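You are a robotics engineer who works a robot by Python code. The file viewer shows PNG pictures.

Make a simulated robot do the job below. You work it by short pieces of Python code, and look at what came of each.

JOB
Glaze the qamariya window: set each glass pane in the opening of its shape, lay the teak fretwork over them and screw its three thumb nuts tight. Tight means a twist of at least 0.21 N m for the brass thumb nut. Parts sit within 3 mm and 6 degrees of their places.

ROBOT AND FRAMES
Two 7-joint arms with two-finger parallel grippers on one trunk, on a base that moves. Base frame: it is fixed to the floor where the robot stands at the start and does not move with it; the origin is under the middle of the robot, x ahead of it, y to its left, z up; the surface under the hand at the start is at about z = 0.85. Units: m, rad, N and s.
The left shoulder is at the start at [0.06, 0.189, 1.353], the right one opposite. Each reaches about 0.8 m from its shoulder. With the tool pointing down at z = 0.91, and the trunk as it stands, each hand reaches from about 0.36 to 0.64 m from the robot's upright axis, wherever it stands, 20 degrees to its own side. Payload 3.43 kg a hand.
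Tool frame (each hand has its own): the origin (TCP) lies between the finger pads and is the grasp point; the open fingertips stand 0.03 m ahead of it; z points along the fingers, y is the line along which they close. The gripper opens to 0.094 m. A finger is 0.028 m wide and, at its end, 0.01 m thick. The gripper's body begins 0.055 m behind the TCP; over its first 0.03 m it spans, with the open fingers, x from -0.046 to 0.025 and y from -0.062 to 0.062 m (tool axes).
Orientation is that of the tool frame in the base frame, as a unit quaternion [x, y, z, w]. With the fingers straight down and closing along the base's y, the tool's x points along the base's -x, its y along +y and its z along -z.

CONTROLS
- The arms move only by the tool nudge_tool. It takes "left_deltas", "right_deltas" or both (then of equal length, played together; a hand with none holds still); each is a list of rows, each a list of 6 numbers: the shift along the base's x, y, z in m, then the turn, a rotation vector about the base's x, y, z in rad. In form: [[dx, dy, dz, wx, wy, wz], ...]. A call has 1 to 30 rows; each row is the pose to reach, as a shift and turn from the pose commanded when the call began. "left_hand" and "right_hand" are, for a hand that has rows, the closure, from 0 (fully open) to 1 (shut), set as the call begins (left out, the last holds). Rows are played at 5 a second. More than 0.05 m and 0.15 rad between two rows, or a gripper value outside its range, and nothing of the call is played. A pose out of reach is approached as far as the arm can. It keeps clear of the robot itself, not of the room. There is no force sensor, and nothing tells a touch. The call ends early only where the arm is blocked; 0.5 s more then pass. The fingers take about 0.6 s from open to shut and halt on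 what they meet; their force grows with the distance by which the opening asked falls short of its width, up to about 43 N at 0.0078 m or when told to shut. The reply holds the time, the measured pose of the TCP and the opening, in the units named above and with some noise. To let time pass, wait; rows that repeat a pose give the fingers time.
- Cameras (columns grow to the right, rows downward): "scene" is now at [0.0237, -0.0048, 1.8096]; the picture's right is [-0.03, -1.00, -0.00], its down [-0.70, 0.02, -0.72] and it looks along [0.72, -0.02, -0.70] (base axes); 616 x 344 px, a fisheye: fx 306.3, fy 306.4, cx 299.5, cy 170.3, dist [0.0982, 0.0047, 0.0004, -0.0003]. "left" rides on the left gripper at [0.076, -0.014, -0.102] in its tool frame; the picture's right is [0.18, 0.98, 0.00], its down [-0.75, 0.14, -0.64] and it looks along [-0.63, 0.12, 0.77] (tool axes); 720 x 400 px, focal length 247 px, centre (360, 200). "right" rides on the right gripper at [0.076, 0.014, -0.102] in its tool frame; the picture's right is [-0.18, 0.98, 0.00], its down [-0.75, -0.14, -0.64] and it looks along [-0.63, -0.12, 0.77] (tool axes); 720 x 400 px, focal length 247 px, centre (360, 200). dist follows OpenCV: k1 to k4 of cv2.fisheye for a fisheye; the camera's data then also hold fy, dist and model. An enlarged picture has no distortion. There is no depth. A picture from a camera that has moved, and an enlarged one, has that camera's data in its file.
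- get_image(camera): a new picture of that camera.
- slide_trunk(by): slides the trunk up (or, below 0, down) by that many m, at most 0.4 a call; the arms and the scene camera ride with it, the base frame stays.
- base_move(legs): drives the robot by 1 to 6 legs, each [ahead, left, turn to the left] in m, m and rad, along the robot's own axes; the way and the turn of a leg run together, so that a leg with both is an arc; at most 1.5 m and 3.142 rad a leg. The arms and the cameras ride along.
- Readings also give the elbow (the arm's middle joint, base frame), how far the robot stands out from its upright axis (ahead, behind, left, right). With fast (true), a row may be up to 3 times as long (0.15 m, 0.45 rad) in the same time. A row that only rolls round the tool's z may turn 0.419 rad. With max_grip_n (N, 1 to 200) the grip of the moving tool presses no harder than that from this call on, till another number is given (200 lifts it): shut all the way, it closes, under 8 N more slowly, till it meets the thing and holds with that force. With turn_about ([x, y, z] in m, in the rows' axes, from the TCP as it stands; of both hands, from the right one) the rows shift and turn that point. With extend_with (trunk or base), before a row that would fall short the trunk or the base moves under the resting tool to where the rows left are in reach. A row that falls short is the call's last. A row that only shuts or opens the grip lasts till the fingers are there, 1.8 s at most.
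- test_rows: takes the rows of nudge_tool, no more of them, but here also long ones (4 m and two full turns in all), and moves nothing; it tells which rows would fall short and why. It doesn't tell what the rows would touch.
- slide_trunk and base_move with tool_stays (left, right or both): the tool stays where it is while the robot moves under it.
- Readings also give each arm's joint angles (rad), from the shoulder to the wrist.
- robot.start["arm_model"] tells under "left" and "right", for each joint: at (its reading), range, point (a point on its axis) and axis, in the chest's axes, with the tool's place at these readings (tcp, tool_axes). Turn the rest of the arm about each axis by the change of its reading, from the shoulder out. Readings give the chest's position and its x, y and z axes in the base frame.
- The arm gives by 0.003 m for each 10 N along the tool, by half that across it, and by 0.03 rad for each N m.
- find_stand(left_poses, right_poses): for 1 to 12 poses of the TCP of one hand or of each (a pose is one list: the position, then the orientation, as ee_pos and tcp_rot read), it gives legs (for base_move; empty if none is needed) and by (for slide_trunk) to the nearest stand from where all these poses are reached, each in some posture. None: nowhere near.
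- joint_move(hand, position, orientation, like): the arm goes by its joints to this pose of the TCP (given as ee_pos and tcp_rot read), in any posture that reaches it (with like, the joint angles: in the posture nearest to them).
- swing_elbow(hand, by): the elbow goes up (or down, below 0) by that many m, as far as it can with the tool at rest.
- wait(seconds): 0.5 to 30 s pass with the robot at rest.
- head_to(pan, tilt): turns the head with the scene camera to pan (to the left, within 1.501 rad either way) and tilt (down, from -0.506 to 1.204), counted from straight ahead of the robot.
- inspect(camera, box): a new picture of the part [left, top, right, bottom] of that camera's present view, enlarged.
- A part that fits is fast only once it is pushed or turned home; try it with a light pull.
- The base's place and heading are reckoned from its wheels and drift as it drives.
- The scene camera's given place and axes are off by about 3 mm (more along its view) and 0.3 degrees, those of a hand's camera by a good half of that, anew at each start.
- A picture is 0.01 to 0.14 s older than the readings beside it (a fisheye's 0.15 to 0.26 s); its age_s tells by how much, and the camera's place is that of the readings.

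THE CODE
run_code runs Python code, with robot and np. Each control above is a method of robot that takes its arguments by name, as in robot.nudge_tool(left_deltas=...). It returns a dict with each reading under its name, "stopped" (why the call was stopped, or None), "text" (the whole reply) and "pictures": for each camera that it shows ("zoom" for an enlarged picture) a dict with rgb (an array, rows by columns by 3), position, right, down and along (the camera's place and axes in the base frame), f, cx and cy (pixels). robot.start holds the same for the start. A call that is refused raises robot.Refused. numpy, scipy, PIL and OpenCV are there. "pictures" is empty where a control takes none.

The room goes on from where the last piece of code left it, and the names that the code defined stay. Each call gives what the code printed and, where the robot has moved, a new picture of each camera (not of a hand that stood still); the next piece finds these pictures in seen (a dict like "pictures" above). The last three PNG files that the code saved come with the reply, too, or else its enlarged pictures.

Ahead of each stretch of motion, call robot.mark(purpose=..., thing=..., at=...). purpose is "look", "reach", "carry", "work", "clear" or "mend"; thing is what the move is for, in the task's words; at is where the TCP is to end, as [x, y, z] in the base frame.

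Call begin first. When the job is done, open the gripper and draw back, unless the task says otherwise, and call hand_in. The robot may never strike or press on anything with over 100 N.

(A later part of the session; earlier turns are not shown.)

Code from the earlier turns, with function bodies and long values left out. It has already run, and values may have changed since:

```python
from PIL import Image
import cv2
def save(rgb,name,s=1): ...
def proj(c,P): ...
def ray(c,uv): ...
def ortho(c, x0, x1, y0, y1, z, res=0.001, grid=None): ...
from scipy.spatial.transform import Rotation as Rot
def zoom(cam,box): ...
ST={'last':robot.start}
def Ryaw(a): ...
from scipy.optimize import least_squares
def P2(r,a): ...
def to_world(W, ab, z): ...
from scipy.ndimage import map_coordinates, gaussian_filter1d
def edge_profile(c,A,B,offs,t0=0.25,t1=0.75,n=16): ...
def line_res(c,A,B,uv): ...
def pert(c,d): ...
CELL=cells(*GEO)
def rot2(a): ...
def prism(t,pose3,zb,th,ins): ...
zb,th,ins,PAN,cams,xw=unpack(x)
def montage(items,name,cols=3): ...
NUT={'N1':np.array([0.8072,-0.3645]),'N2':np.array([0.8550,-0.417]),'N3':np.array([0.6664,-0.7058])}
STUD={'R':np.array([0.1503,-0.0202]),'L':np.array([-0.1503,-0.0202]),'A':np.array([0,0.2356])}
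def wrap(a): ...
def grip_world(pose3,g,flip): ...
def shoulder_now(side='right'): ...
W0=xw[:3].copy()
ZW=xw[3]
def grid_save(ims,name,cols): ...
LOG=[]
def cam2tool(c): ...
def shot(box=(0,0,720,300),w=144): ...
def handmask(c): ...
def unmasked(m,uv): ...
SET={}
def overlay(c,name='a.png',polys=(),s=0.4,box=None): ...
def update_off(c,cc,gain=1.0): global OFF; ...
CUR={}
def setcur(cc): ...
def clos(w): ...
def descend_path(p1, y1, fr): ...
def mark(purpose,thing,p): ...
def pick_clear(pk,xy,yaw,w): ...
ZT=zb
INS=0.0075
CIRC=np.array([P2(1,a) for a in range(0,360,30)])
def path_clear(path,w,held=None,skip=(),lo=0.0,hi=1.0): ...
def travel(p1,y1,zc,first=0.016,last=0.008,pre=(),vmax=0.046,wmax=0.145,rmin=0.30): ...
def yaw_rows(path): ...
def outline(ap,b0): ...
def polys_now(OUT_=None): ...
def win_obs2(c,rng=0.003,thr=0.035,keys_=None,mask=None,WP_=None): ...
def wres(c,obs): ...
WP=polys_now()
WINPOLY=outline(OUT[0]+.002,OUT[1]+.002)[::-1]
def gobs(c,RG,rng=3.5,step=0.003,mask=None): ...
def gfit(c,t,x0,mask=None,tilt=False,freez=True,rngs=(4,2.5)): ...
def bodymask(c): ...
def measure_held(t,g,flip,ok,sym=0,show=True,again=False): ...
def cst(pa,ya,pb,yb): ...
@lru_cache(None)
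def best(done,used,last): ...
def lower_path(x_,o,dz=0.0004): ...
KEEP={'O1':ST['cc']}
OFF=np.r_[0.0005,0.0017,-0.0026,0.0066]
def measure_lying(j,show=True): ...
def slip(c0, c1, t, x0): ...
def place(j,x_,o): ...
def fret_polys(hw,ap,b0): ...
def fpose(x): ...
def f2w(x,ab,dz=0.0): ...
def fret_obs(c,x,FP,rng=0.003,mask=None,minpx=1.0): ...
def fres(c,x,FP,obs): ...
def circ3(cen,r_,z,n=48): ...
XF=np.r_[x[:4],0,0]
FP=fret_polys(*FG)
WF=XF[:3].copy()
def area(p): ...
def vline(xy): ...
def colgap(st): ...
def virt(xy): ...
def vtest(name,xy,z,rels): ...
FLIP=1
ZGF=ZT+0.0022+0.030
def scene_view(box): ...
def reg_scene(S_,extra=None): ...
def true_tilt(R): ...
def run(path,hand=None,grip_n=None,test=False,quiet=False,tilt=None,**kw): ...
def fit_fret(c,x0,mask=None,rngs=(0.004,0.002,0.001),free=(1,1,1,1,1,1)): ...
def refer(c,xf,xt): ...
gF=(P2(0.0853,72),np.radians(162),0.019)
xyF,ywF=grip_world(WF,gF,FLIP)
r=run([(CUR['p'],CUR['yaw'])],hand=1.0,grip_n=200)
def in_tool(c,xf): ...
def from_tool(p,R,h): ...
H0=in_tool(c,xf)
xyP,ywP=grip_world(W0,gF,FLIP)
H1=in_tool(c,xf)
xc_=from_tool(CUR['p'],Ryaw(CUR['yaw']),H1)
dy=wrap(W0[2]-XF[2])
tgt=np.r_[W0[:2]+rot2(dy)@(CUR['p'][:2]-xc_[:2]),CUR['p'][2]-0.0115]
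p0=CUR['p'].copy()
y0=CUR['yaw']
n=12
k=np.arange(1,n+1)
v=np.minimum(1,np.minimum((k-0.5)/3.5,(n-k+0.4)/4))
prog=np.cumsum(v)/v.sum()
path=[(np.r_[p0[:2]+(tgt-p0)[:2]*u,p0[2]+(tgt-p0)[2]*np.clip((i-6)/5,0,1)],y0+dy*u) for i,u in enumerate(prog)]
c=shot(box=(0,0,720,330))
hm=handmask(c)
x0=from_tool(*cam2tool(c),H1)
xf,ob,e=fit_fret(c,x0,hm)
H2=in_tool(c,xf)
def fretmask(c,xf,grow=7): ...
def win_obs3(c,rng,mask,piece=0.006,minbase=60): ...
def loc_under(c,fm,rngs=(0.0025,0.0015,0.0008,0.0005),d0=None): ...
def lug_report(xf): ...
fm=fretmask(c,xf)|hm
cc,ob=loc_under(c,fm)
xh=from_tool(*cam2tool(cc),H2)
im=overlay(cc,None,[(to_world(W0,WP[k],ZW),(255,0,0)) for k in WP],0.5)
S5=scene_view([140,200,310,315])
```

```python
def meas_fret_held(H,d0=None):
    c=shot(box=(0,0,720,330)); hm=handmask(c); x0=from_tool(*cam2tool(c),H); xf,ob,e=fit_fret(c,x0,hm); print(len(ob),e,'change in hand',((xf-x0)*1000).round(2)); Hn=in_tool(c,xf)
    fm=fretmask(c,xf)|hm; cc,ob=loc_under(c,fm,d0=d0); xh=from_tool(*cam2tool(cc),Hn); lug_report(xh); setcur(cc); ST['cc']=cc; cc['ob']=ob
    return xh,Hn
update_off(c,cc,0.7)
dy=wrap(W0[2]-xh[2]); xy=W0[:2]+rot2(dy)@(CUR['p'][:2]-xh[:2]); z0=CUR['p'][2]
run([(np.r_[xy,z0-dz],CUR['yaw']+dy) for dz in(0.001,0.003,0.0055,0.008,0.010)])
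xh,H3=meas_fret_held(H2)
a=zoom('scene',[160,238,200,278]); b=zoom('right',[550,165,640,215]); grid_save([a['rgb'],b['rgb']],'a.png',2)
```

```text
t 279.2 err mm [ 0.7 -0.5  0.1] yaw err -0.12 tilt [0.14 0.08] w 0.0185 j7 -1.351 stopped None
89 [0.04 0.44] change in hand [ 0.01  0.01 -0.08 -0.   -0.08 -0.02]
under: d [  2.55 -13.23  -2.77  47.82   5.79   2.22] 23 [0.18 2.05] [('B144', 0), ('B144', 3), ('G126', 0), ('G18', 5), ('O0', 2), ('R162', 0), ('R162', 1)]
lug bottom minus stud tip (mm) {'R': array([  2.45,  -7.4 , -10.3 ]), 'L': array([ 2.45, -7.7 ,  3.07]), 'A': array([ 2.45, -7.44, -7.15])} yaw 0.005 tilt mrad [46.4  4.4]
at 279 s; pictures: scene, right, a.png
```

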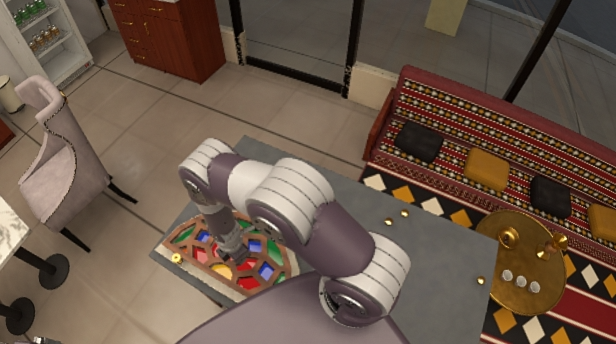

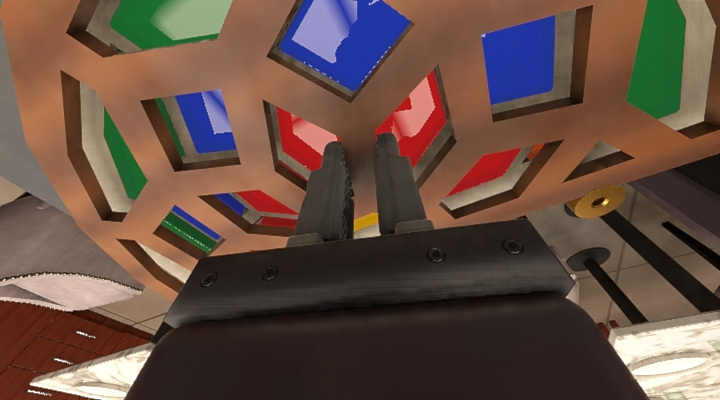

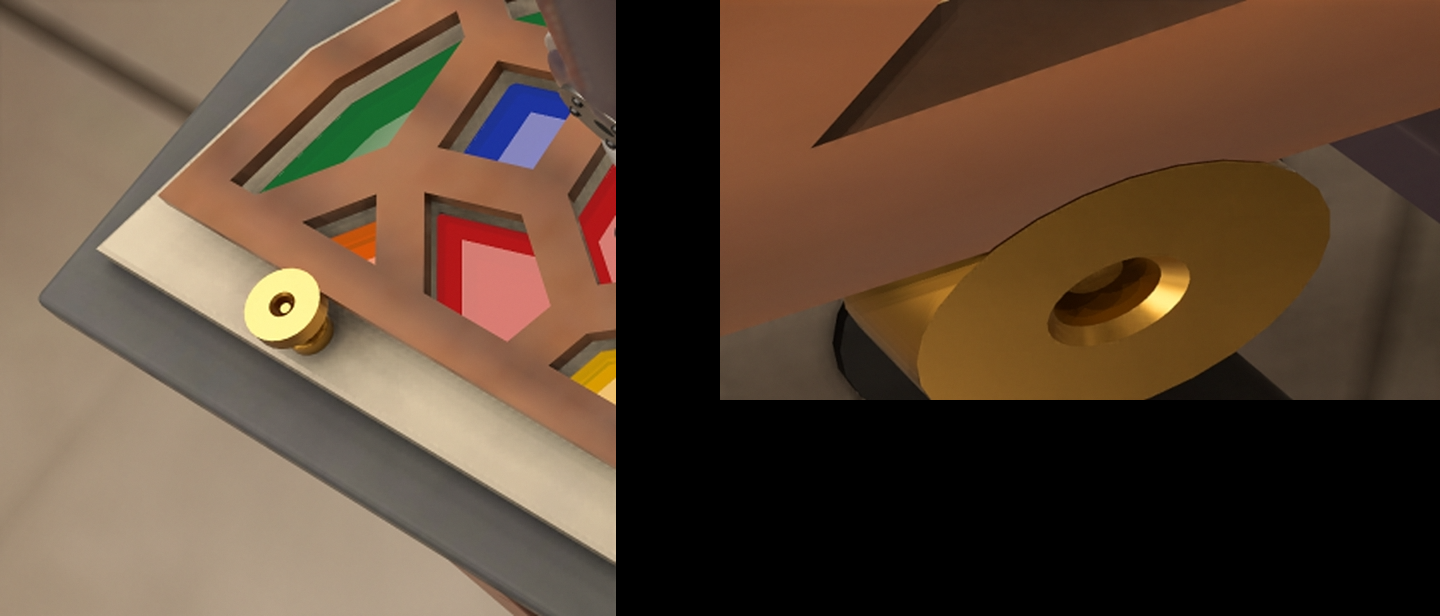

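```python
CUR.update(p=np.r_[xy,z0-0.010],yaw=path[-1][1]+dy); p0=CUR['p'].copy()
run([(p0-[0,0,dz],CUR['yaw']) for dz in(0.003,0.008,0.012,0.015,0.0168)])
c=shot(box=(0,0,720,330)); hm=handmask(c); x0=from_tool(*cam2tool(c),H3); xf,ob,e=fit_fret(c,x0,hm); print(len(ob),e,'change in hand',((xf-x0)*1000).round(2)); lug_report(xf)
a=zoom('scene',[160,238,200,278]); b=zoom('right',[545,172,645,227]); grid_save([a['rgb'],b['rgb']],'a.png',2)
```

```text
t 280.7 err mm [0.6 1.6 0.9] yaw err -0.19 tilt [0.14 0.08] w 0.0185 j7 -1.367 stopped None
89 [0.05 0.46] change in hand [ 0.02  0.03 -0.45  0.06 -0.5   1.32]
lug bottom minus stud tip (mm) {'R': array([  0.4 ,   1.9 , -22.08]), 'L': array([  1.15,   1.74, -22.64]), 'A': array([  0.64,   1.19, -22.22])} yaw -0.146 tilt mrad [-1.9 -0.1]
at 281 s; pictures: scene, right, a.png
```

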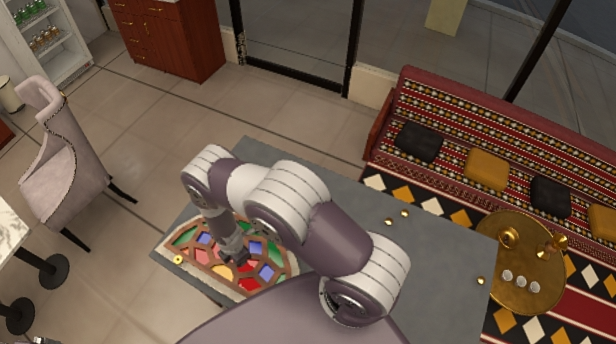

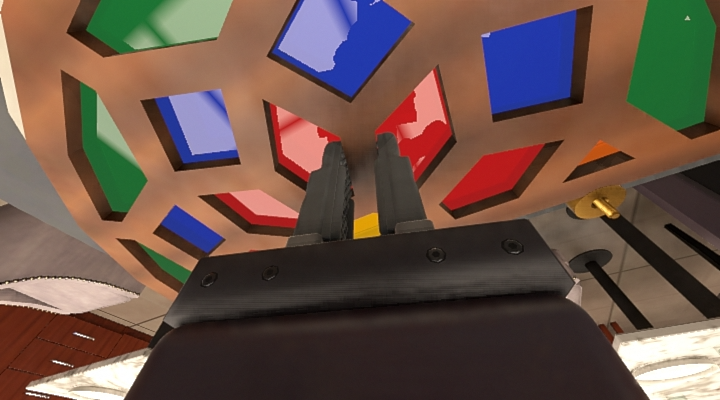

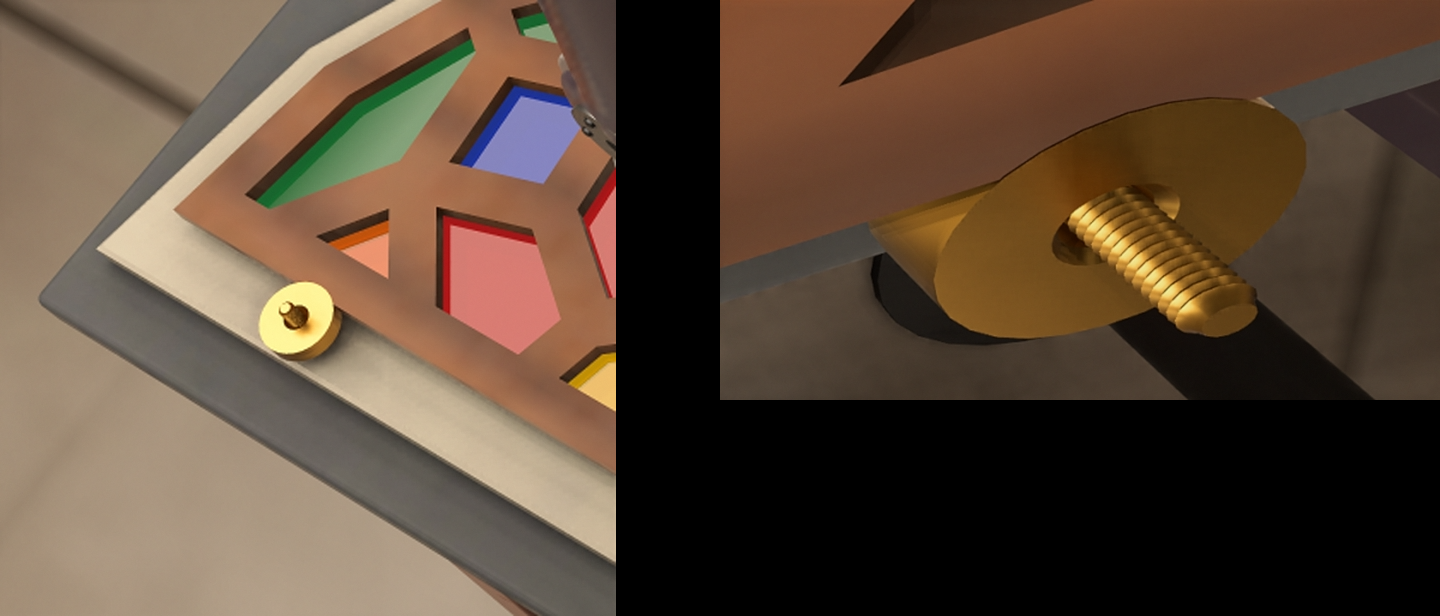

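```python
mark('clear','teak fretwork',CUR['p']+[0,0,.04])
run([(CUR['p'],CUR['yaw'])],hand=clos(0.0265))
ims=[]
for v,k in(('R2','N3'),('R2g','N3'),('G2','N1'),('G2g','N1'),('G2g','N2'),('G2g','N3')):
    c_=KEEP[v]; u=proj(c_,np.r_[NUT[k],ZT+.01]); print(v,k,u.round(),(c_['position']-np.r_[NUT[k],ZT]).round(3))
    b=[u[0]-190,u[1]-150,u[0]+190,u[1]+150]
    if b[2]<50: continue
    im=overlay(c_,None,[],1.5,b); ims.append(cv2.convertScaleAbs(im,alpha=1.5))
grid_save(ims,'a.png',3)
```

```text
t 281.8 err mm [0.5 1.1 0.4] yaw err -0.19 tilt [0.14 0.08] w 0.0267 j7 -1.349 stopped None
R2 N3 [1085.  594.] [-0.083  0.087  0.179]
R2g N3 [851. 700.] [-0.08   0.092  0.138]
G2 N1 [2577.  607.] [-0.104 -0.078  0.179]
G2g N1 [2733.  736.] [-0.103 -0.077  0.139]
G2g N2 [2313. 1122.] [-0.151 -0.025  0.139]
G2g N3 [-569.  667.] [0.038 0.264 0.139]
at 282 s; pictures: scene, right, a.png
```

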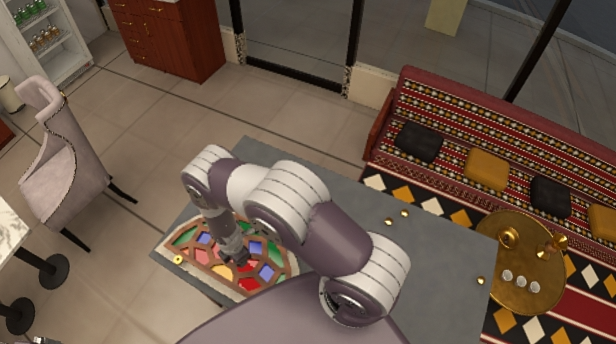

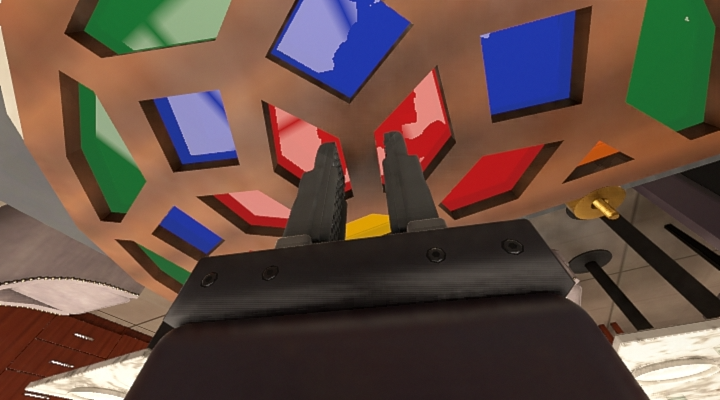

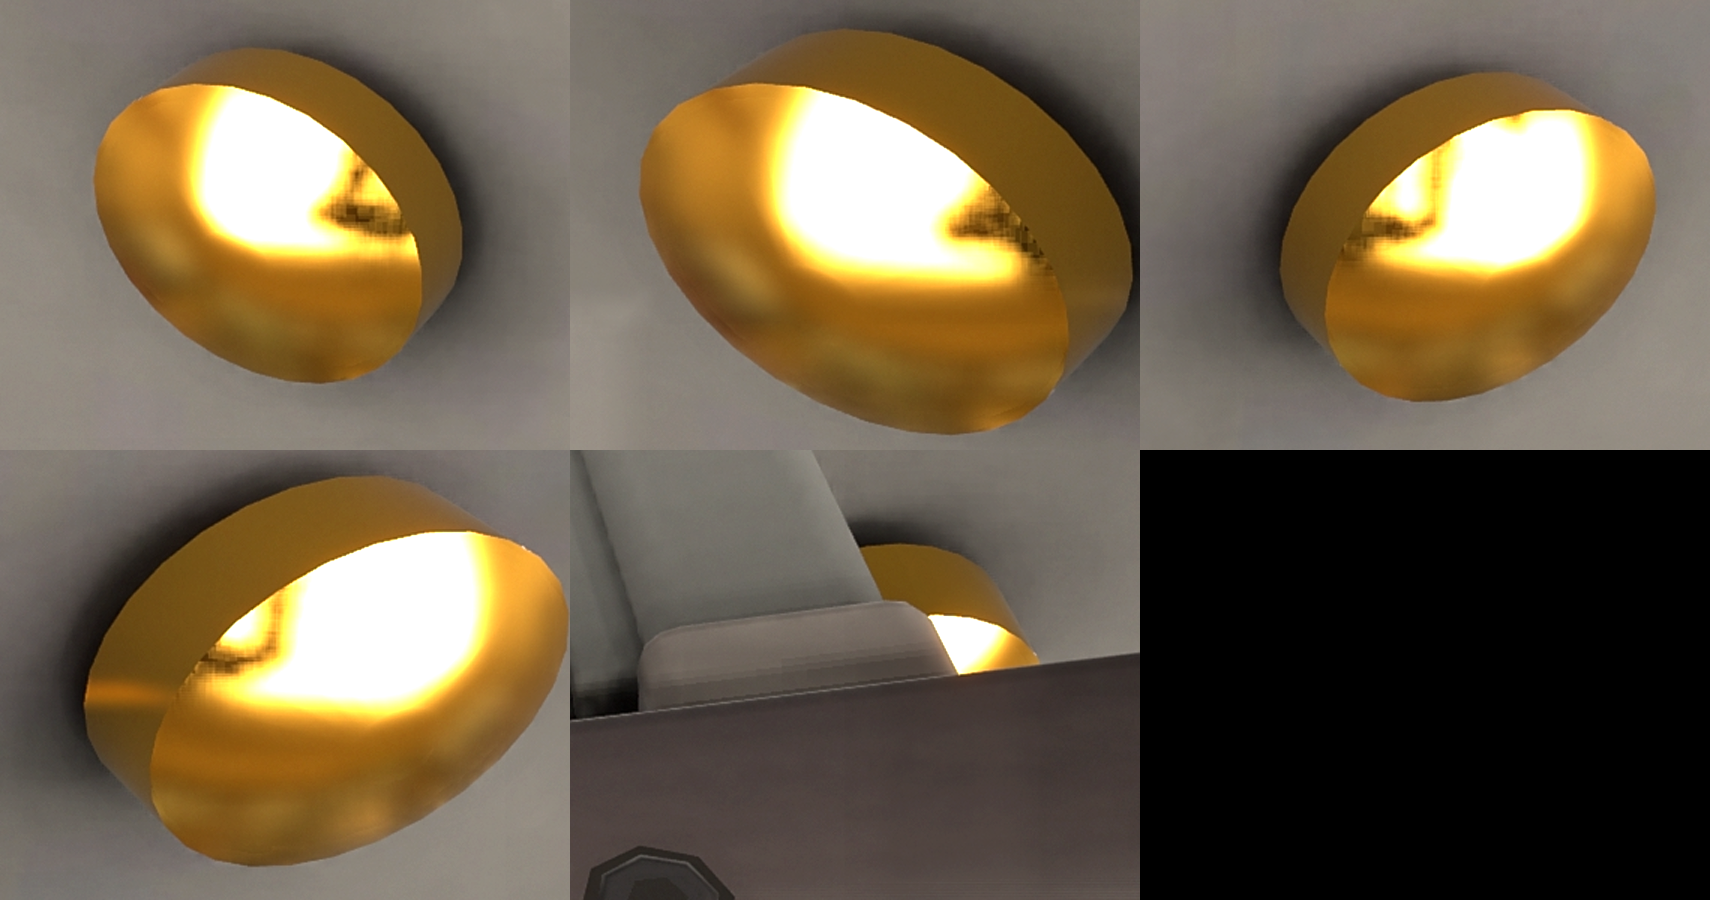

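```python
def brass(rgb):
    hsv=cv2.cvtColor(rgb,cv2.COLOR_RGB2HSV); h=hsv[...,0]; return ((h>=10)&(h<=32)&(hsv[...,1]>125)&(hsv[...,2]>35))|(rgb[...,0]>235)&(rgb[...,1]>200)
def ring_pts(cen,r_,ang,tilt=None):
    P=np.c_[r_*np.cos(ang),r_*np.sin(ang),np.zeros(len(ang))]
    if tilt is not None: P=Rot.from_rotvec([tilt[0],tilt[1],0]).apply(P)
    return P+cen
def ring_obs(c,cen,r_,ang,rng,mask=None,gmin=5,tilt=None):
    P=proj(c,ring_pts(cen,r_,ang,tilt)); Q=proj(c,ring_pts(cen,r_,ang+0.01,tilt)); out=[]; H,Wd=c['rgb'].shape[:2]
    for a,p,q in zip(ang,P,Q):
        if not(rng+6<p[0]<Wd-rng-6 and rng+6<p[1]<H-rng-6) or (mask is not None and not unmasked(mask,p)): continue
        e=(q-p)/np.linalg.norm(q-p); nr=np.array([e[1],-e[0]]); o=np.arange(-rng-2,rng+2.01,0.25)
        uv=(p+o[None,:,None]*nr+np.arange(-1,2)[:,None,None]*e).astype(np.float32); S=cv2.remap(c['rgb'],uv[...,0],uv[...,1],cv2.INTER_LINEAR).astype(float).mean(0)
        G=np.linalg.norm(np.gradient(gaussian_filter1d(S,2.5,axis=0),axis=0),axis=1)*4; j=8+int(np.argmax(G[8:-8]))
        if G[j]<gmin or j in(8,len(G)-9): continue
        den=G[j-1]-2*G[j]+G[j+1]; out.append((a,p+nr*(o[j]+(0.125*(G[j-1]-G[j+1])/den if den<0 else 0))))
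    return out
def ring_res(c,cen,r_,ob,tilt=None):
    if not ob: return np.zeros(0)
    ang=np.array([o[0] for o in ob]); U=np.array([o[1] for o in ob])
    for it in range(2):
        a,b=proj(c,ring_pts(cen,r_,ang,tilt)),proj(c,ring_pts(cen,r_,ang+0.01,tilt)); e=b-a; ang=ang+np.clip(0.01*((U-a)*e).sum(1)/(e*e).sum(1),-.2,.2)
    return line_res(c,ring_pts(cen,r_,ang-.002,tilt),ring_pts(cen,r_,ang+.002,tilt),U)
def nut_arcs(c,cen,far=True):
    d=c['position']-cen; a0=np.arctan2(d[1],d[0]); near=a0+np.radians(np.arange(-72,73,4))
    top=a0+np.radians(np.r_[np.arange(-120,121,4)]); 
    if far: top=np.r_[top,a0+np.radians(np.arange(124,237,4))]
    return near,top
NV=[('N1',cams['L1'],False),('N1',cams['S2'],False),('N2',cams['S2'],False),('N3',cams['S2'],False),('N1',KEEP['G2'],True),('N3',KEEP['R2'],True)]
def nut_coarse(c,xy,z,half=0.03):
    m=brass(ortho(c,xy[0]-half,xy[0]+half,xy[1]-half,xy[1]+half,z,0.0004)); n_,lab,stt,cen=cv2.connectedComponentsWithStats(m.astype(np.uint8)); i=1+np.argmax(stt[1:,4])
    return np.array([xy[0]+half-cen[i][1]*0.0004,xy[1]+half-cen[i][0]*0.0004])
for k,c_,far in NV:
    xy=nut_coarse(c_,NUT[k],ZT+.0105); v=np.r_[xy,0.014,0.0143,0.006]
    for rg in(10,6,3):
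        near,top=nut_arcs(c_,np.r_[v[:2],ZT],far); px=c_['f']/np.linalg.norm(c_['position']-np.r_[xy,ZT])/6000; rg_=max(2.5,rg*px)
        ot=ring_obs(c_,np.r_[v[:2],ZT+v[3]],v[2],top,rg_); ob_=ring_obs(c_,np.r_[v[:2],ZT+v[4]],v[2],near,rg_)
        s=least_squares(lambda v:np.r_[ring_res(c_,np.r_[v[:2],ZT+v[3]],v[2],ot),ring_res(c_,np.r_[v[:2],ZT+v[4]],v[2],ob_),(v[3]-.0143)*1e5],v,loss='cauchy',f_scale=0.6,x_scale=0.001); v=s.x
    print(k,((v[:2]-NUT[k])*1000).round(1),(v[2:]*1000).round(2),len(ot),len(ob_),np.median(abs(s.fun)).round(2))
montage([(cams['L1'],proj(cams['L1'],np.r_[NUT['N1'],ZT+.008]),60,20),(cams['L1'],proj(cams['L1'],np.r_[NUT['N2'],ZT+.008]),60,20),(KEEP['B4'],proj(KEEP['B4'],np.r_[NUT['N3'],ZT+.008]),110,20)],'a.png')
im=cv2.convertScaleAbs(np.array(Image.open('a.png')),alpha=2.2); save(im,'a.png')
```

```text
N1 [1.1 0. ] [13.98 14.3   4.4 ] 56 37 0.13
N1 [1.  0.5] [13.92 14.3   4.69] 61 37 0.08
N2 [1.5 0.5] [13.9  14.3   4.75] 61 29 0.06
N3 [ 0.9 -0.3] [13.95 14.3   4.68] 61 34 0.07
N1 [3.3 3.4] [14.13 14.3   4.19] 88 37 0.15
N3 [-0.2 -0.4] [13.98 14.3   4.26] 89 37 0.13
at 282 s; pictures: a.png
```

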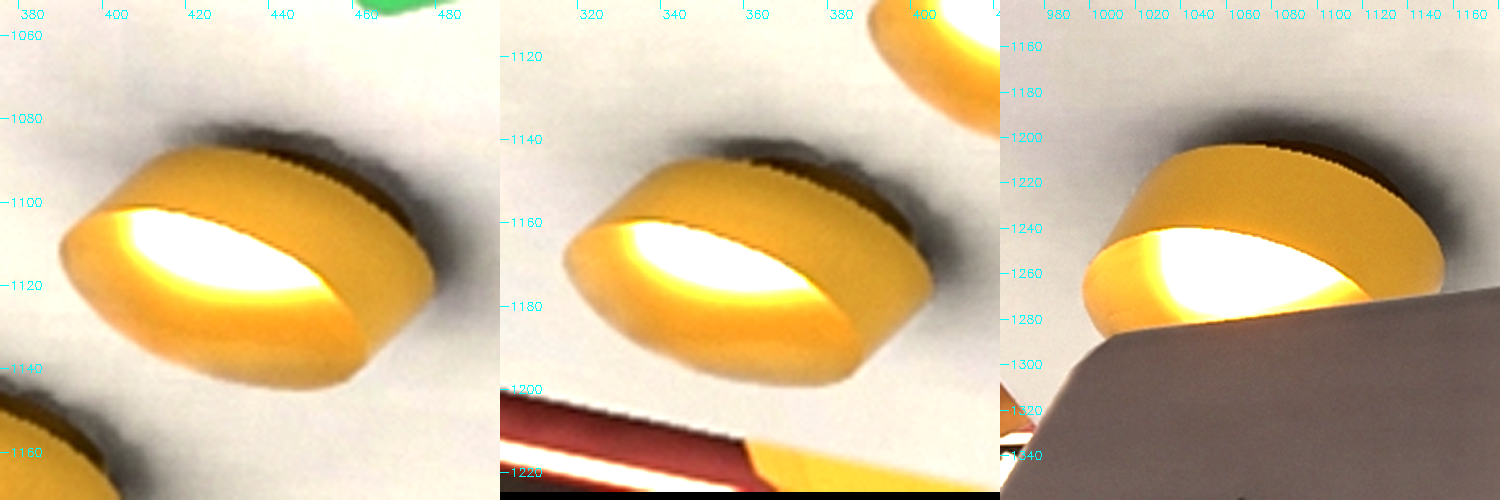

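```python
NUT['N1']+=[0.001,0.0003]; NUT['N2']+=[0.0015,0.0005]; NUT['N3']+=[0.0009,-0.0003]
NR,NZ1,NZ0=0.01397,0.0143,0.0043
ZLUG=ZW+0.0184; DONE={}
def obstacles(skip=()):
    O=[(k,n_+.0145*CIRC,ZT+.02) for k,n_ in NUT.items() if k not in skip]
    O+=[('window',to_world(W0,WINPOLY,0)[:,:2],ZLUG)]
    for k,s_ in STUD.items():
        q=to_world(W0,s_,0)[:2]
        if 'stud'+k not in skip: O+=[('stud'+k,q+(.0145 if k in DONE else .0032)*CIRC,ZLUG+.02 if k in DONE else ZW+.031)]
    return O
def arm_angle(xy):
    S_,h=shoulder_now(); d=np.array(xy)-S_-OFF[:2]; return h+wrap(np.arctan2(d[1],d[0])-h)
def fit_nut(c,x0,mask=None,rngs=(22,10,5,3),sz=0.004,tilt=False):
    # x = centre of the neck's foot
    v=np.r_[x0,0,0]
    for it,rg in enumerate(rngs):
        near,top=nut_arcs(c,v[:3]); cen=lambda v,z:v[:3]+Rot.from_rotvec([v[3],v[4],0]).apply([0,0,z])
        if it==0: top=top[np.cos(top-near.mean())<-0.1]
        ot=ring_obs(c,cen(v,NZ1),NR,top,rg,mask,tilt=v[3:]); ob_=ring_obs(c,cen(v,NZ0),NR,near,rg,mask,tilt=v[3:],gmin=3)
        f=lambda v:np.r_[ring_res(c,cen(v,NZ1),NR,ot,v[3:]),ring_res(c,cen(v,NZ0),NR,ob_,v[3:]),(v[2]-x0[2])/(sz if it else 1e-4),v[3:]/(0.05 if tilt and it else 1e-5)]
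        s=least_squares(f,v,loss='soft_l1' if it==0 else 'cauchy',f_scale=0.5,x_scale=[.001]*3+[.03]*2); v=s.x
    return v,(len(ot),len(ob_)),np.percentile(abs(s.fun[:-3]),[50,80]).round(2)
def nut_overlay(c,v,name='a.png',extra=(),h=330,s=1.0):
    u=proj(c,v[:3]); return overlay(c,name,[(circ3(v[:2],NR,v[2]+NZ1),(255,0,255)),(circ3(v[:2],NR,v[2]+NZ0),(0,255,255))]+list(extra),s,[u[0]-h*1.3,u[1]-h,u[0]+h*1.3,u[1]+h])
ZGN=ZT+0.0042+0.030
def approach_nut(k,rel,first=0.03):
    yw=arm_angle(NUT[k])+np.radians(rel); path=travel(np.r_[NUT[k],ZGN+0.04],yw,0.96,first=first)
    pc=path_clear(path,ST['last']['right_width'],lo=1/len(path)); print(k,len(path),pc); assert all(v[0]>4 for v in pc.values())
    mark('reach','brass thumb nut',np.r_[NUT[k],ZGN]); run(path,test=True)
def measure_nut(k):
    c=shot(box=(216,40,504,240)); hm=handmask(c); xy=nut_coarse(c,NUT[k],ZT+.0105,half=0.022); print('coarse',((xy-NUT[k])*1000).round(1))
    if np.linalg.norm(xy-NUT[k])>0.005: xy=NUT[k]
    v,n_,e=fit_nut(c,np.r_[xy,ZT],hm); print('nut vs map',((v[:3]-np.r_[NUT[k],ZT])*1000).round(2),n_,e)
    NUT[k]=v[:2].copy(); cc=pert(c,np.r_[0,0,ZT-v[2],0,0,0]); setcur(cc); ST['cc']=cc; nut_overlay(cc,np.r_[v[:2],ZT],h=260)
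approach_nut('N1',130); measure_nut('N1')
```

```text
N1 16 {}
t 285.6 err mm [ 1.5 -0.8  0.5] yaw err -0.52 tilt [0.16 0.03] w 0.0267 j7 -2.272 stopped None
coarse [-0.1  2.7]
nut vs map [-0.05  2.37  0.32] (72, 37) [0.16 0.33]
at 286 s; pictures: scene, right, a.png
```

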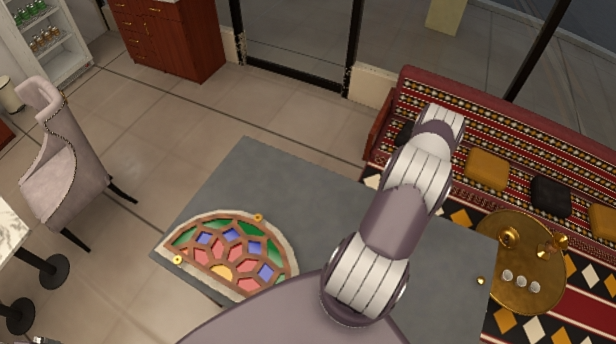

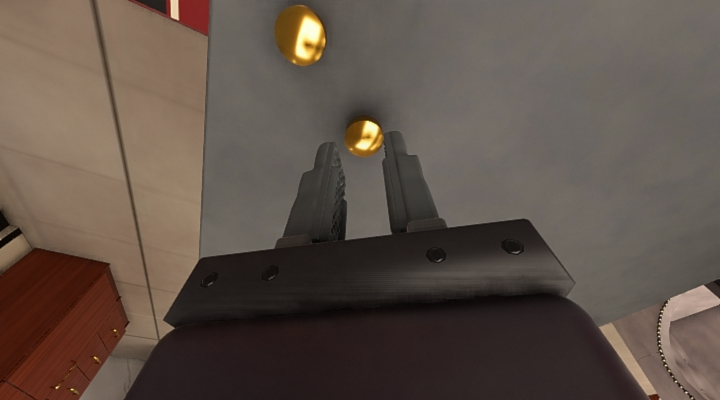

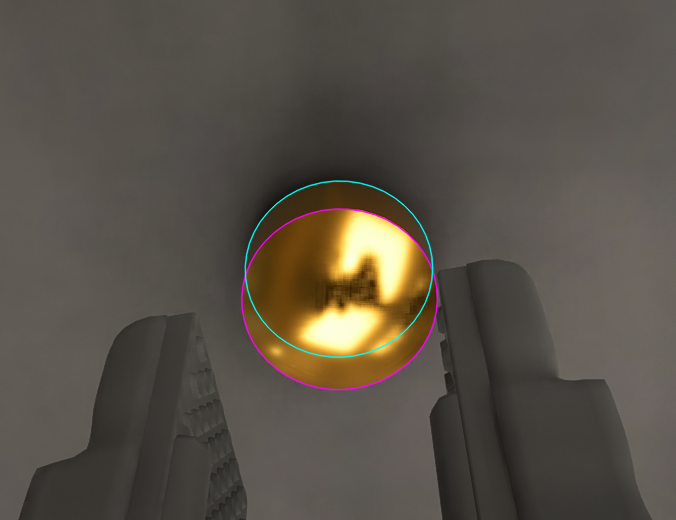

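```python
S6=scene_view([140,195,315,315]); XS=np.r_[W0,ZW+0.0182,0,0]
fmS=fretmask(S6,XS,grow=13); d=np.zeros(6)
for it,rg in enumerate((0.006,0.004,0.002,0.0012)):
    ob=win_obs2(pert(S6,d),rng=rg,mask=fretmask(pert(S6,d),XS,grow=7),keys_=['out'])
    s=least_squares(lambda d:np.r_[wres(pert(S6,d),ob),0.3*d/np.array([.005]*3+[.004]*3)],d,loss='soft_l1',f_scale=0.5,x_scale=0.001); d=s.x
S6=pert(S6,d); print((d*1000).round(1),len(ob),np.median(abs(s.fun[:-6])))
xs,ob,e=fit_fret(S6,XS,free=(1,1,1,0,0,0)); print('fretwork vs place',((xs-XS)*1000).round(2),len(ob),e)
_=overlay(S6,'b.png',[(f2w(XS,FP[k]),(255,255,255)) for k in FP],1.1)
def pick_nut(k):
    xy=NUT[k]; print('gaps',pick_clear(k,xy,CUR['yaw'],0.041))
    run(descend_path(np.r_[xy,ZGN],CUR['yaw'],[0.2,0.5,0.76,0.93,1]),hand=None if abs(ST['last']['right_width']-.041)<.004 else clos(0.041),test=True)
    r=run([(CUR['p'],CUR['yaw'])],hand=1.0,grip_n=20); assert 0.025<r['right_width']<0.0295
    c=shot(box=(288,90,432,210)); v,n_,e=fit_nut(c,np.r_[cam2tool(c)[0]-[0,0,0.0342]],bodymask(c)); p,R=cam2tool(c)
    ST['nh']=R.inv().apply(v[:3]-p); print('nut foot in the tool frame',(ST['nh']*1000).round(2),n_,e); del NUT[k]
def carry_nut(sk,gap=0.004):
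    q=to_world(W0,STUD[sk],0)[:2]; yw=arm_angle(q)+np.radians(164); off=Ryaw(yw).apply(ST['nh'])
    tgt=np.r_[q,ZW+.031+gap]-off; path=travel(tgt,yw,0.955,last=0.005)
    pc=path_clear(path,0.028,(0.0145*CIRC,-ST['nh'][2]),skip=['stud'+sk],lo=1/len(path)); print(sk,len(path),pc); assert all(v[0]>4 for v in pc.values())
    mark('carry','brass thumb nut',tgt-[0,0,gap+.002]); run(path,test=True)
pick_nut('N1'); carry_nut('A')
c=shot(box=(0,0,720,330)); save(cv2.resize(c['rgb'],None,fx=0.45,fy=0.45,interpolation=cv2.INTER_AREA),'a.png')
```

```text
[  4.9 -18.6 -12.5  20.4   4.3   2. ] 57 0.12389017416637671
fretwork vs place [ 1.09 -1.36 -5.94 -0.   -0.    0.  ] 181 [0.73 1.37]
gaps {'N1': 6.0}
t 287.6 err mm [-0.2  0.   0.8] yaw err 0.00 tilt [0.16 0.03] w 0.0409 j7 -2.26 stopped None
t 289.0 err mm [-1.4 -0.3  1.1] yaw err 0.00 tilt [0.16 0.03] w 0.0273 j7 -2.258 stopped None
nut foot in the tool frame [ 1.3   0.16 33.67] (77, 37) [0.2  0.45]
A 17 {}
t 293.4 err mm [-0.8  0.8 -1. ] yaw err -0.09 tilt [-0.18 -0.18] w 0.0273 j7 -2.859 stopped None
at 293 s; pictures: scene, right, b.png, a.png
```

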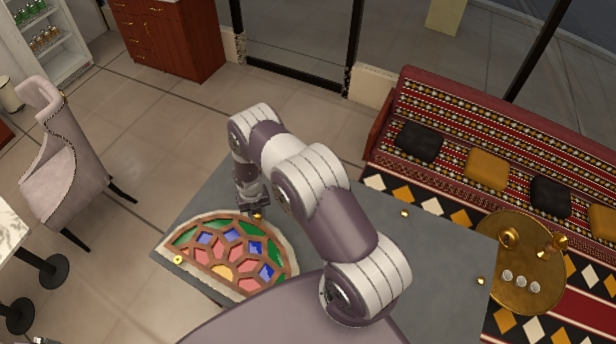

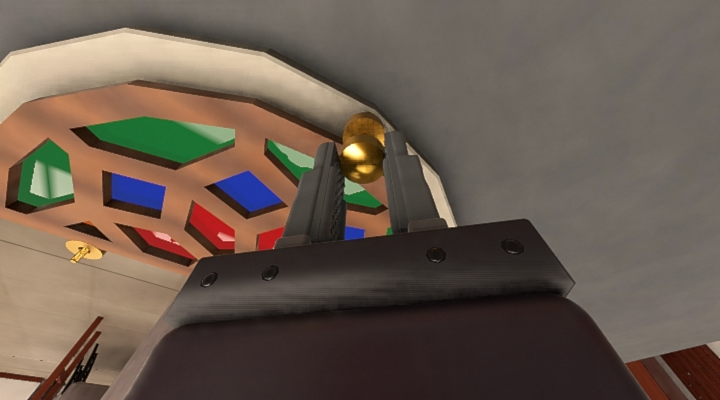

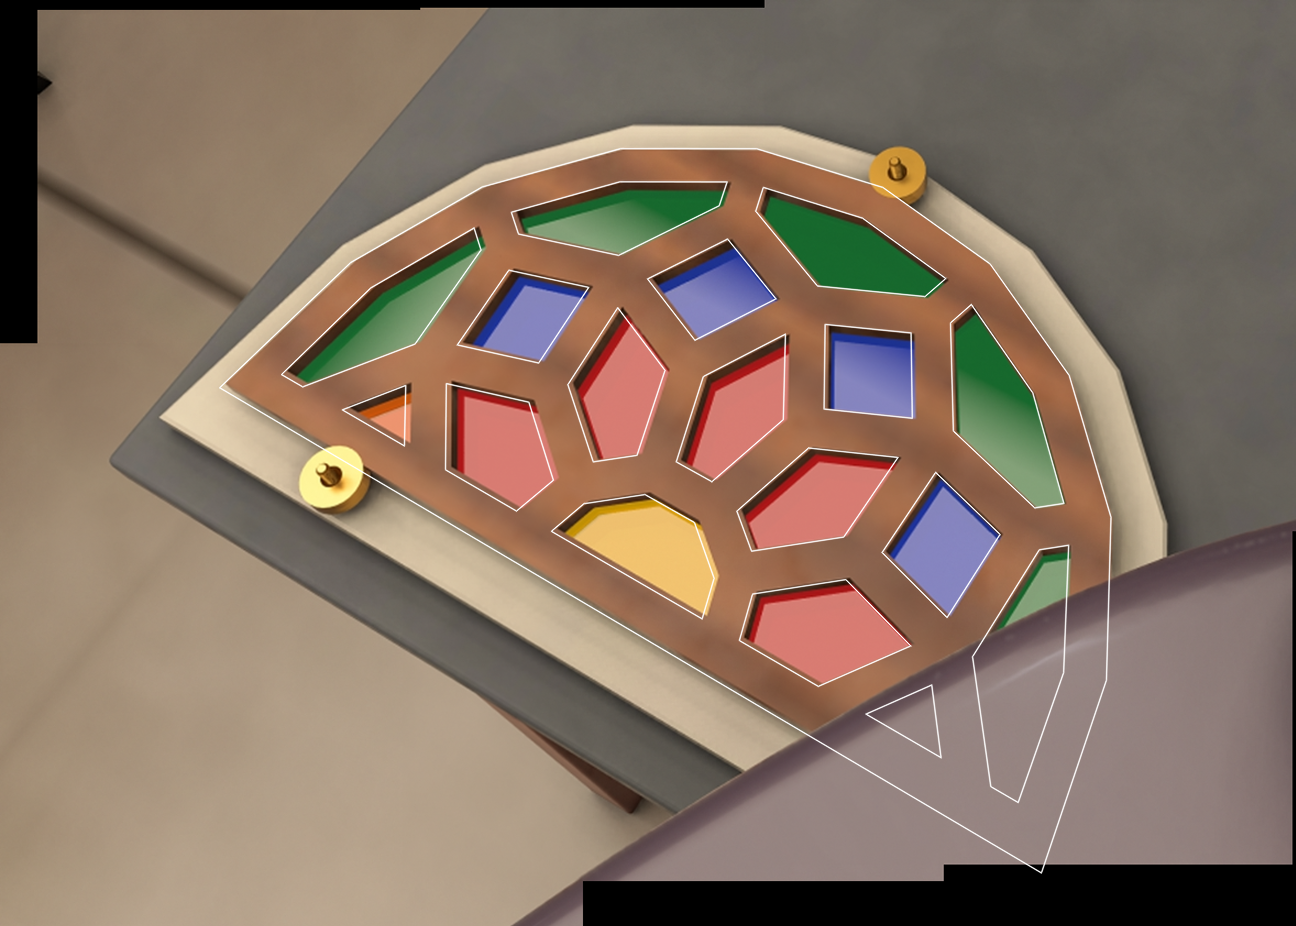

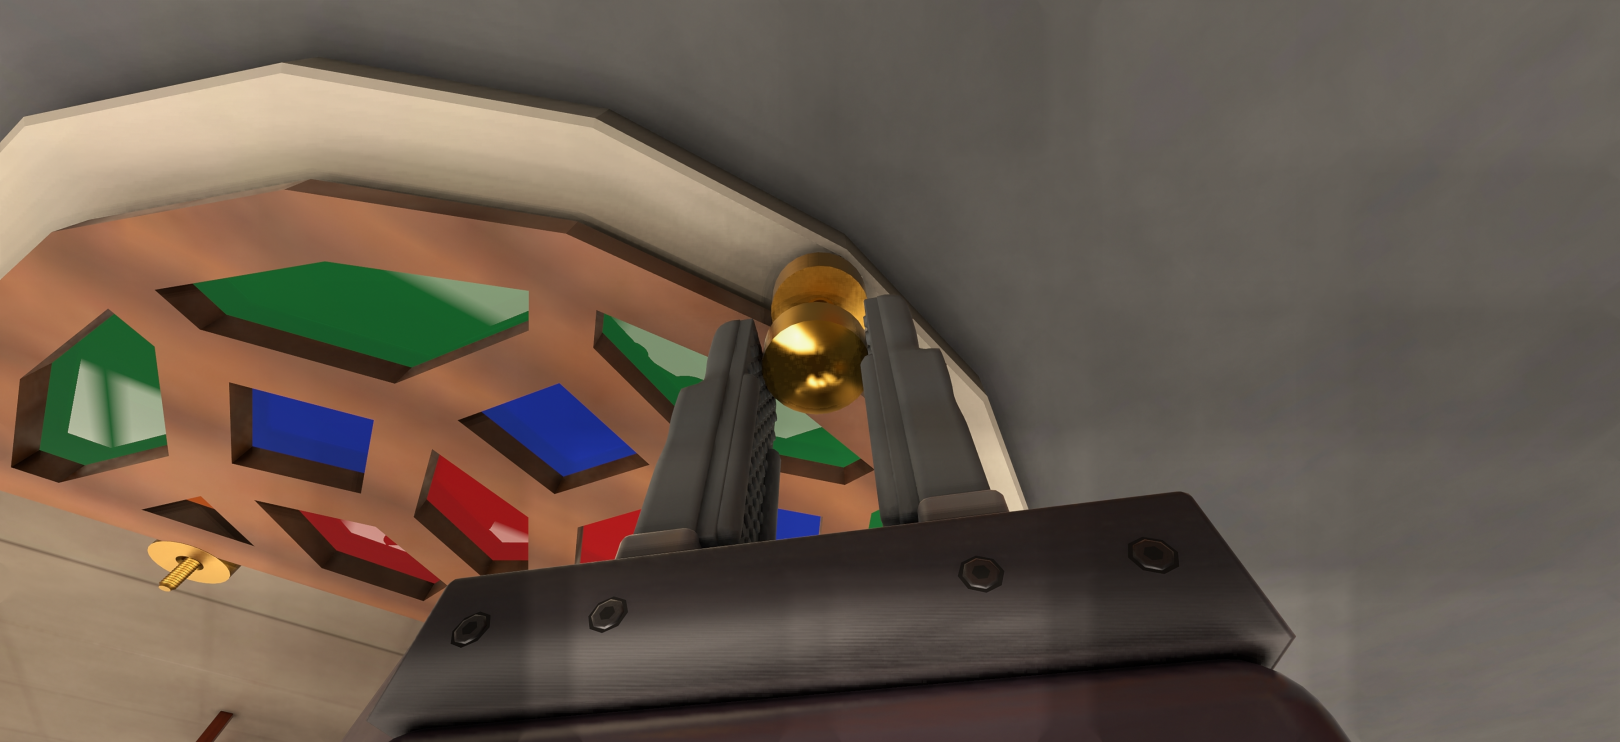

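```python
XS=np.r_[W0,ZW+0.0182,0,0]; XS0=XS.copy()
def loc_final(c,freefret=True,rngs=(0.003,0.0015,0.0008),xs0=None,verbose=True):
    hm=handmask(c); p,R=cam2tool(c); xs0=XS if xs0 is None else xs0
    nm=np.zeros_like(hm); cv2.fillConvexPoly(nm,cv2.convexHull(proj(c,np.vstack([circ3(p[:2],.018,p[2]-.036),circ3(p[:2],.018,p[2]-.014)])).astype(np.int32)),1); hm=hm|nm
    v=np.zeros(10); sig=np.r_[[.004]*3,.003,.003,.006,([.0006,.0006,.003,.0004] if freefret else [1e-5]*4)]
    for it,rg in enumerate(rngs):
        cc=pert(c,v[:6]); xs=xs0+np.r_[v[6:],0,0]
        of=fret_obs(cc,xs,FP,rg,hm,minpx=1.5); ow=win_obs2(cc,rng=rg,mask=hm|fretmask(cc,xs),keys_=['out']) if it>0 else []
        def f(v):
            cc=pert(c,v[:6]); out=[fres(cc,xs0+np.r_[v[6:],0,0],FP,of),0.3*v/sig]
            if ow: out.append(wres(cc,ow))
            return np.concatenate(out)
        s=least_squares(f,v,loss='soft_l1' if it==0 else 'cauchy',f_scale=0.5,x_scale=0.001); v=s.x
    cc=pert(c,v[:6]); xs=xs0+np.r_[v[6:],0,0]; cc['hm']=hm
    if verbose: print('loc',(v[:6]*1000).round(1),'fret',len(of),np.median(abs(fres(cc,xs,FP,of))).round(2),'win',len(ow),np.median(abs(wres(cc,ow))).round(2) if ow else None,'fretwork vs place',((xs-XS0)[:4]*1000).round(2))
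    return cc,xs
def nut_over(c,sk,freefret=True,show=True):
    cc,xs=loc_final(c,freefret); setcur(cc); ST['cc']=cc
    v,n_,e=fit_nut(cc,CUR['p']+CUR['R'].apply(ST['nh']),bodymask(cc),rngs=(10,6,4,3)); q=to_world(W0,STUD[sk],ZW+.031)
    print('nut minus stud tip',((v[:3]-q)*1000).round(2),'over lug',round((v[2]-ZLUG)*1000,2),n_,e,'in hand',(CUR['R'].inv().apply(v[:3]-CUR['p'])*1000).round(2),'tilt',(true_tilt(CUR['R'])*1000).round(1))
    if show: nut_overlay(cc,v,extra=[(circ3(f2w(xs,STUD[sk])[0],.0145,ZLUG),(255,255,255)),(circ3(q,.003,q[2]),(255,0,0))],h=250,s=1.2)
    return v,xs
v,xs=nut_over(c,'A')
```

```text
loc [0.1 0.2 0.8 1.8 0.6 2.1] fret 75 0.23 win 14 0.02 fretwork vs place [ 0.15  0.5  -1.58  0.02]
nut minus stud tip [-0.9   0.94  3.67] over lug 16.27 (73, 37) [0.25 0.54] in hand [ 1.27  0.1  33.77] tilt [ 3.5 -3.5  0. ]
at 293 s; pictures: a.png
```

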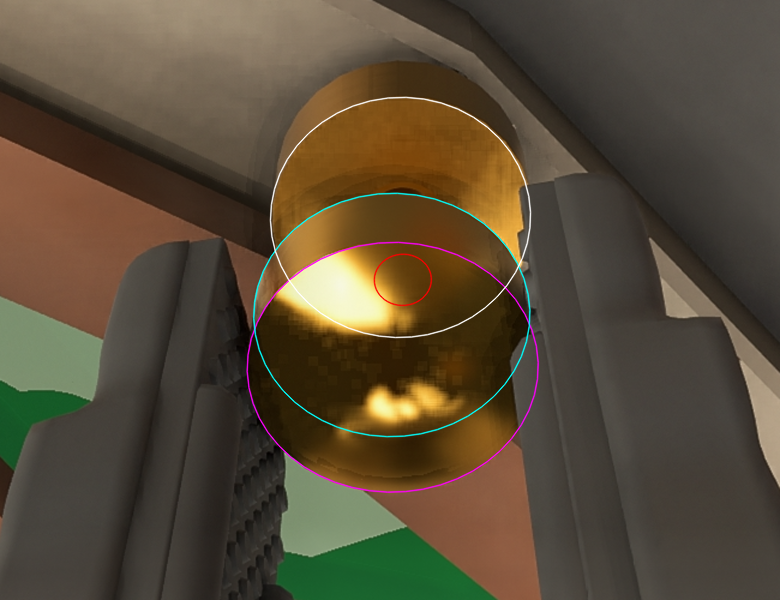

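```python
XS=xs.copy(); update_off(c,ST['cc'],0.5)
rowsA=[];bA=[]
for p,R,pr,Rr,_ in LOG[:-2]:
    isB=float(len(rowsA)>=0 and np.linalg.norm(0)==0); rowsA.append((p,R,pr,Rr))
nA=[i for i,l in enumerate(LOG) if l[2][1]<-0.69][0]
def fres_(v):
    out=[]
    for i,(p,R,pr,Rr) in enumerate(rowsA):
        o_=v[2:5] if i<nA else v[5:8]; q=rot2(o_[2])@(pr[:2]-W0[:2])+W0[:2]+o_[:2]; out+=list((p[:2]-q-Rr.apply([v[0],v[1],0])[:2])/0.001)
    return out
s=least_squares(fres_,np.zeros(8),loss='soft_l1',x_scale=0.001); print('my tool origin in the true tool frame (mm)',(s.x[:2]*1000).round(2),np.std(s.fun).round(2),len(rowsA))
EAX=np.r_[s.x[:2],0]
q=to_world(W0,STUD['A'],ZW+.031); d=q-v[:3]; p0=CUR['p'].copy()
mark('carry','brass thumb nut',p0+d-[0,0,.0025])
run([(p0+[d[0],d[1],(d[2]-0.0025)*f],CUR['yaw']) for f in(0.15,0.45,0.75,1.0)],tilt=true_tilt(CUR['R']))
CMD=CUR['p'].copy()
c=shot(box=(0,0,720,300)); v,xs=nut_over(c,'A',freefret=False); print('tool vs command',((CUR['p']-CMD)*1000).round(2))
```

```text
my tool origin in the true tool frame (mm) [ 0.18 -0.  ] 0.76 51
t 294.4 err mm [ 0.1 -0.4  1.1] yaw err 0.42 tilt [0.04 0.25] w 0.0273 j7 -2.878 stopped None
loc [ 0.3 -0.1  0.   2.9 -1.1  1.4] fret 69 0.32 win 14 0.05 fretwork vs place [ 0.16  0.5  -1.58  0.02]
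nut minus stud tip [ 0.56 -0.09 -1.66] over lug 10.94 (75, 37) [0.28 0.58] in hand [ 1.08  0.14 33.89] tilt [-5.1  2.   0. ]
tool vs command [ 0.51 -0.26  0.95]
at 294 s; pictures: scene, right, a.png
```

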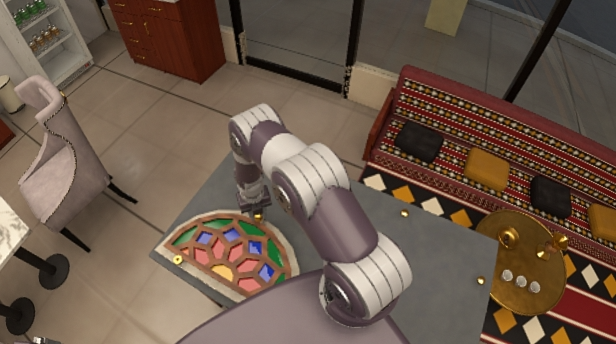

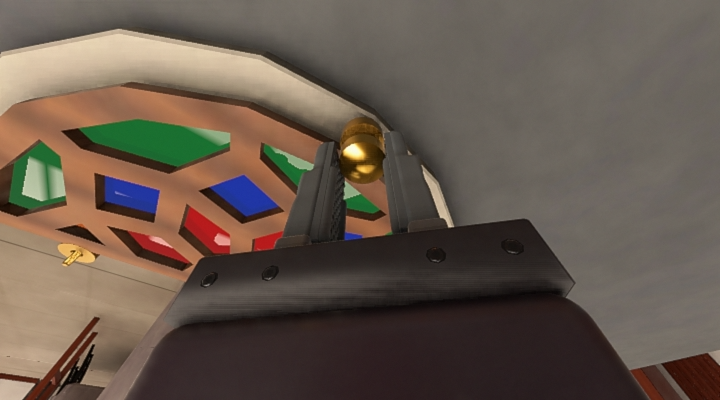

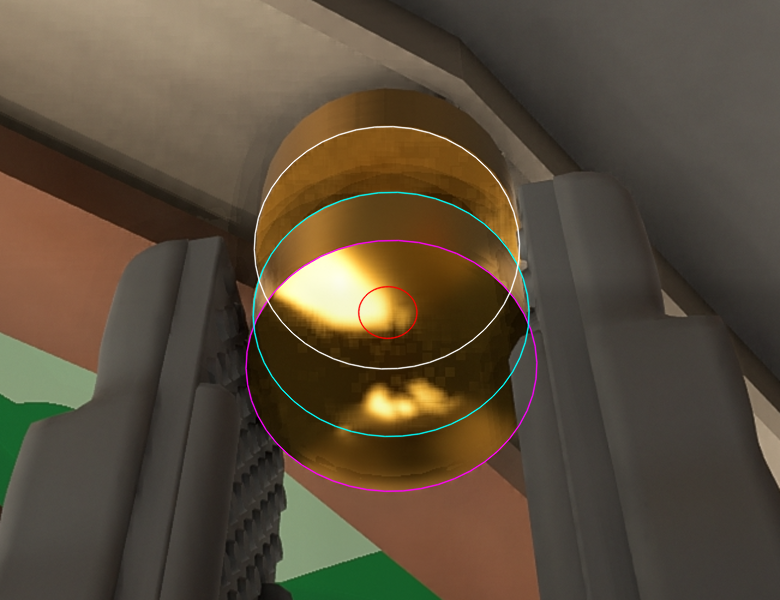

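```python
p0=CUR['p'].copy(); mark('work','brass thumb nut',p0-[0,0,.003])
run([(p0+[-0.0003,0,-0.003*f],CUR['yaw']) for f in(0.35,0.7,1.0)])
CMD=CMD+[-0.0003,0,-0.003]
c=shot(box=(0,0,720,300)); v,xs=nut_over(c,'A',freefret=False); print('tool vs command',((CUR['p']-CMD)*1000).round(2))
```

```text
t 295.2 err mm [ 0.9 -1.4  0.3] yaw err -0.08 tilt [0.   0.36] w 0.0273 j7 -2.882 stopped None
loc [-0.8  0.9 -0.5  1.9 -1.5  1.1] fret 72 0.32 win 14 0.05 fretwork vs place [ 0.16  0.5  -1.58  0.02]
nut minus stud tip [ 0.6  -0.43 -4.94] over lug 7.66 (76, 37) [0.29 0.62] in hand [ 1.11  0.15 33.84] tilt [-6.   1.9  0. ]
tool vs command [ 0.83 -0.63  0.61]
at 295 s; pictures: scene, right, a.png
```

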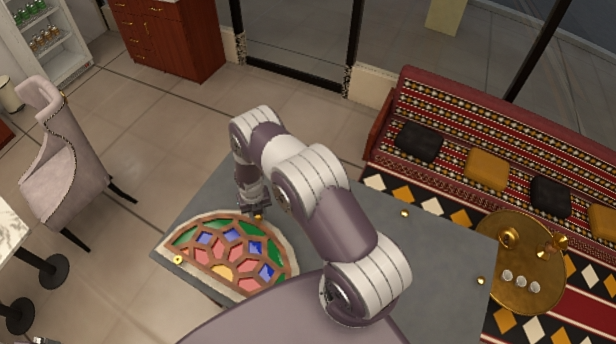

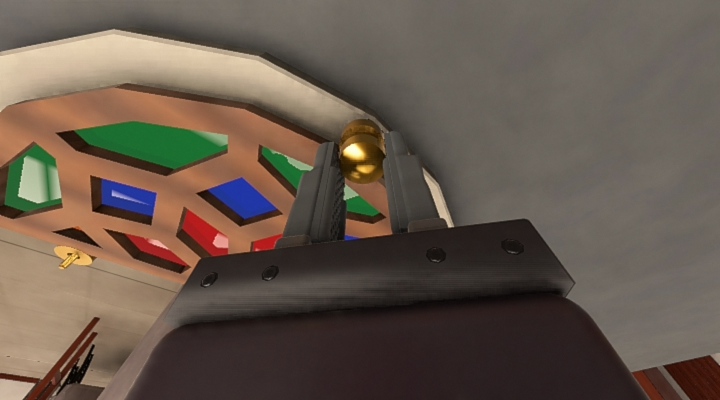

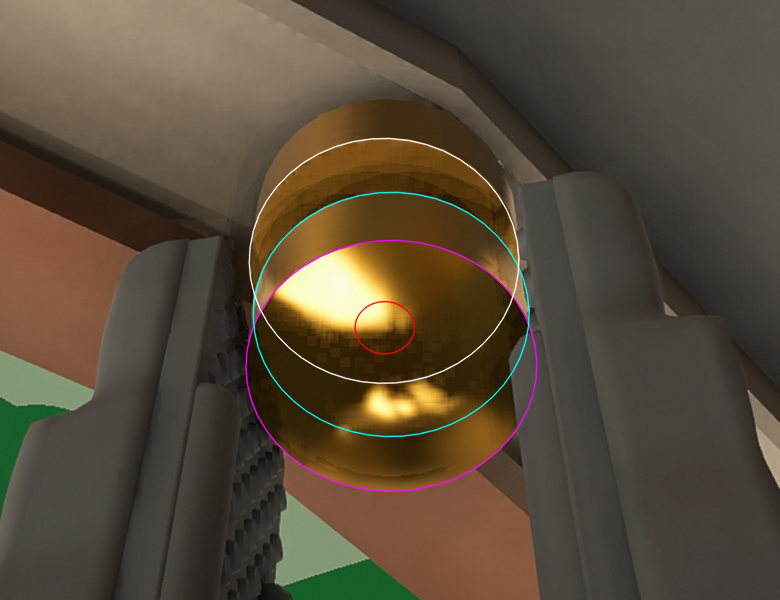

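```python
p0=CUR['p'].copy(); d=np.array([-0.0003,0.0002,-0.005])
run([(p0+d*f,CUR['yaw']) for f in(0.3,0.6,0.85,1.0)])
CMD=CMD+d
c=shot(box=(0,0,720,300)); v,xs=nut_over(c,'A',freefret=False); print('tool vs command',((CUR['p']-CMD)*1000).round(2))
```

```text
t 296.2 err mm [0.3 0.4 4.3] yaw err 0.04 tilt [0.26 0.32] w 0.0273 j7 -2.876 stopped None
loc [-0.2 -0.3 -1.5  2.5  0.9  0.6] fret 66 0.26 win 13 0.04 fretwork vs place [ 0.15  0.5  -1.58  0.02]
nut minus stud tip [ 0.2   0.03 -7.37] over lug 5.23 (79, 37) [0.21 0.41] in hand [ 0.89  0.15 34.02] tilt [-6.   3.9  0. ]
tool vs command [ 0.83 -0.24  3.37]
at 296 s; pictures: scene, a.png
```

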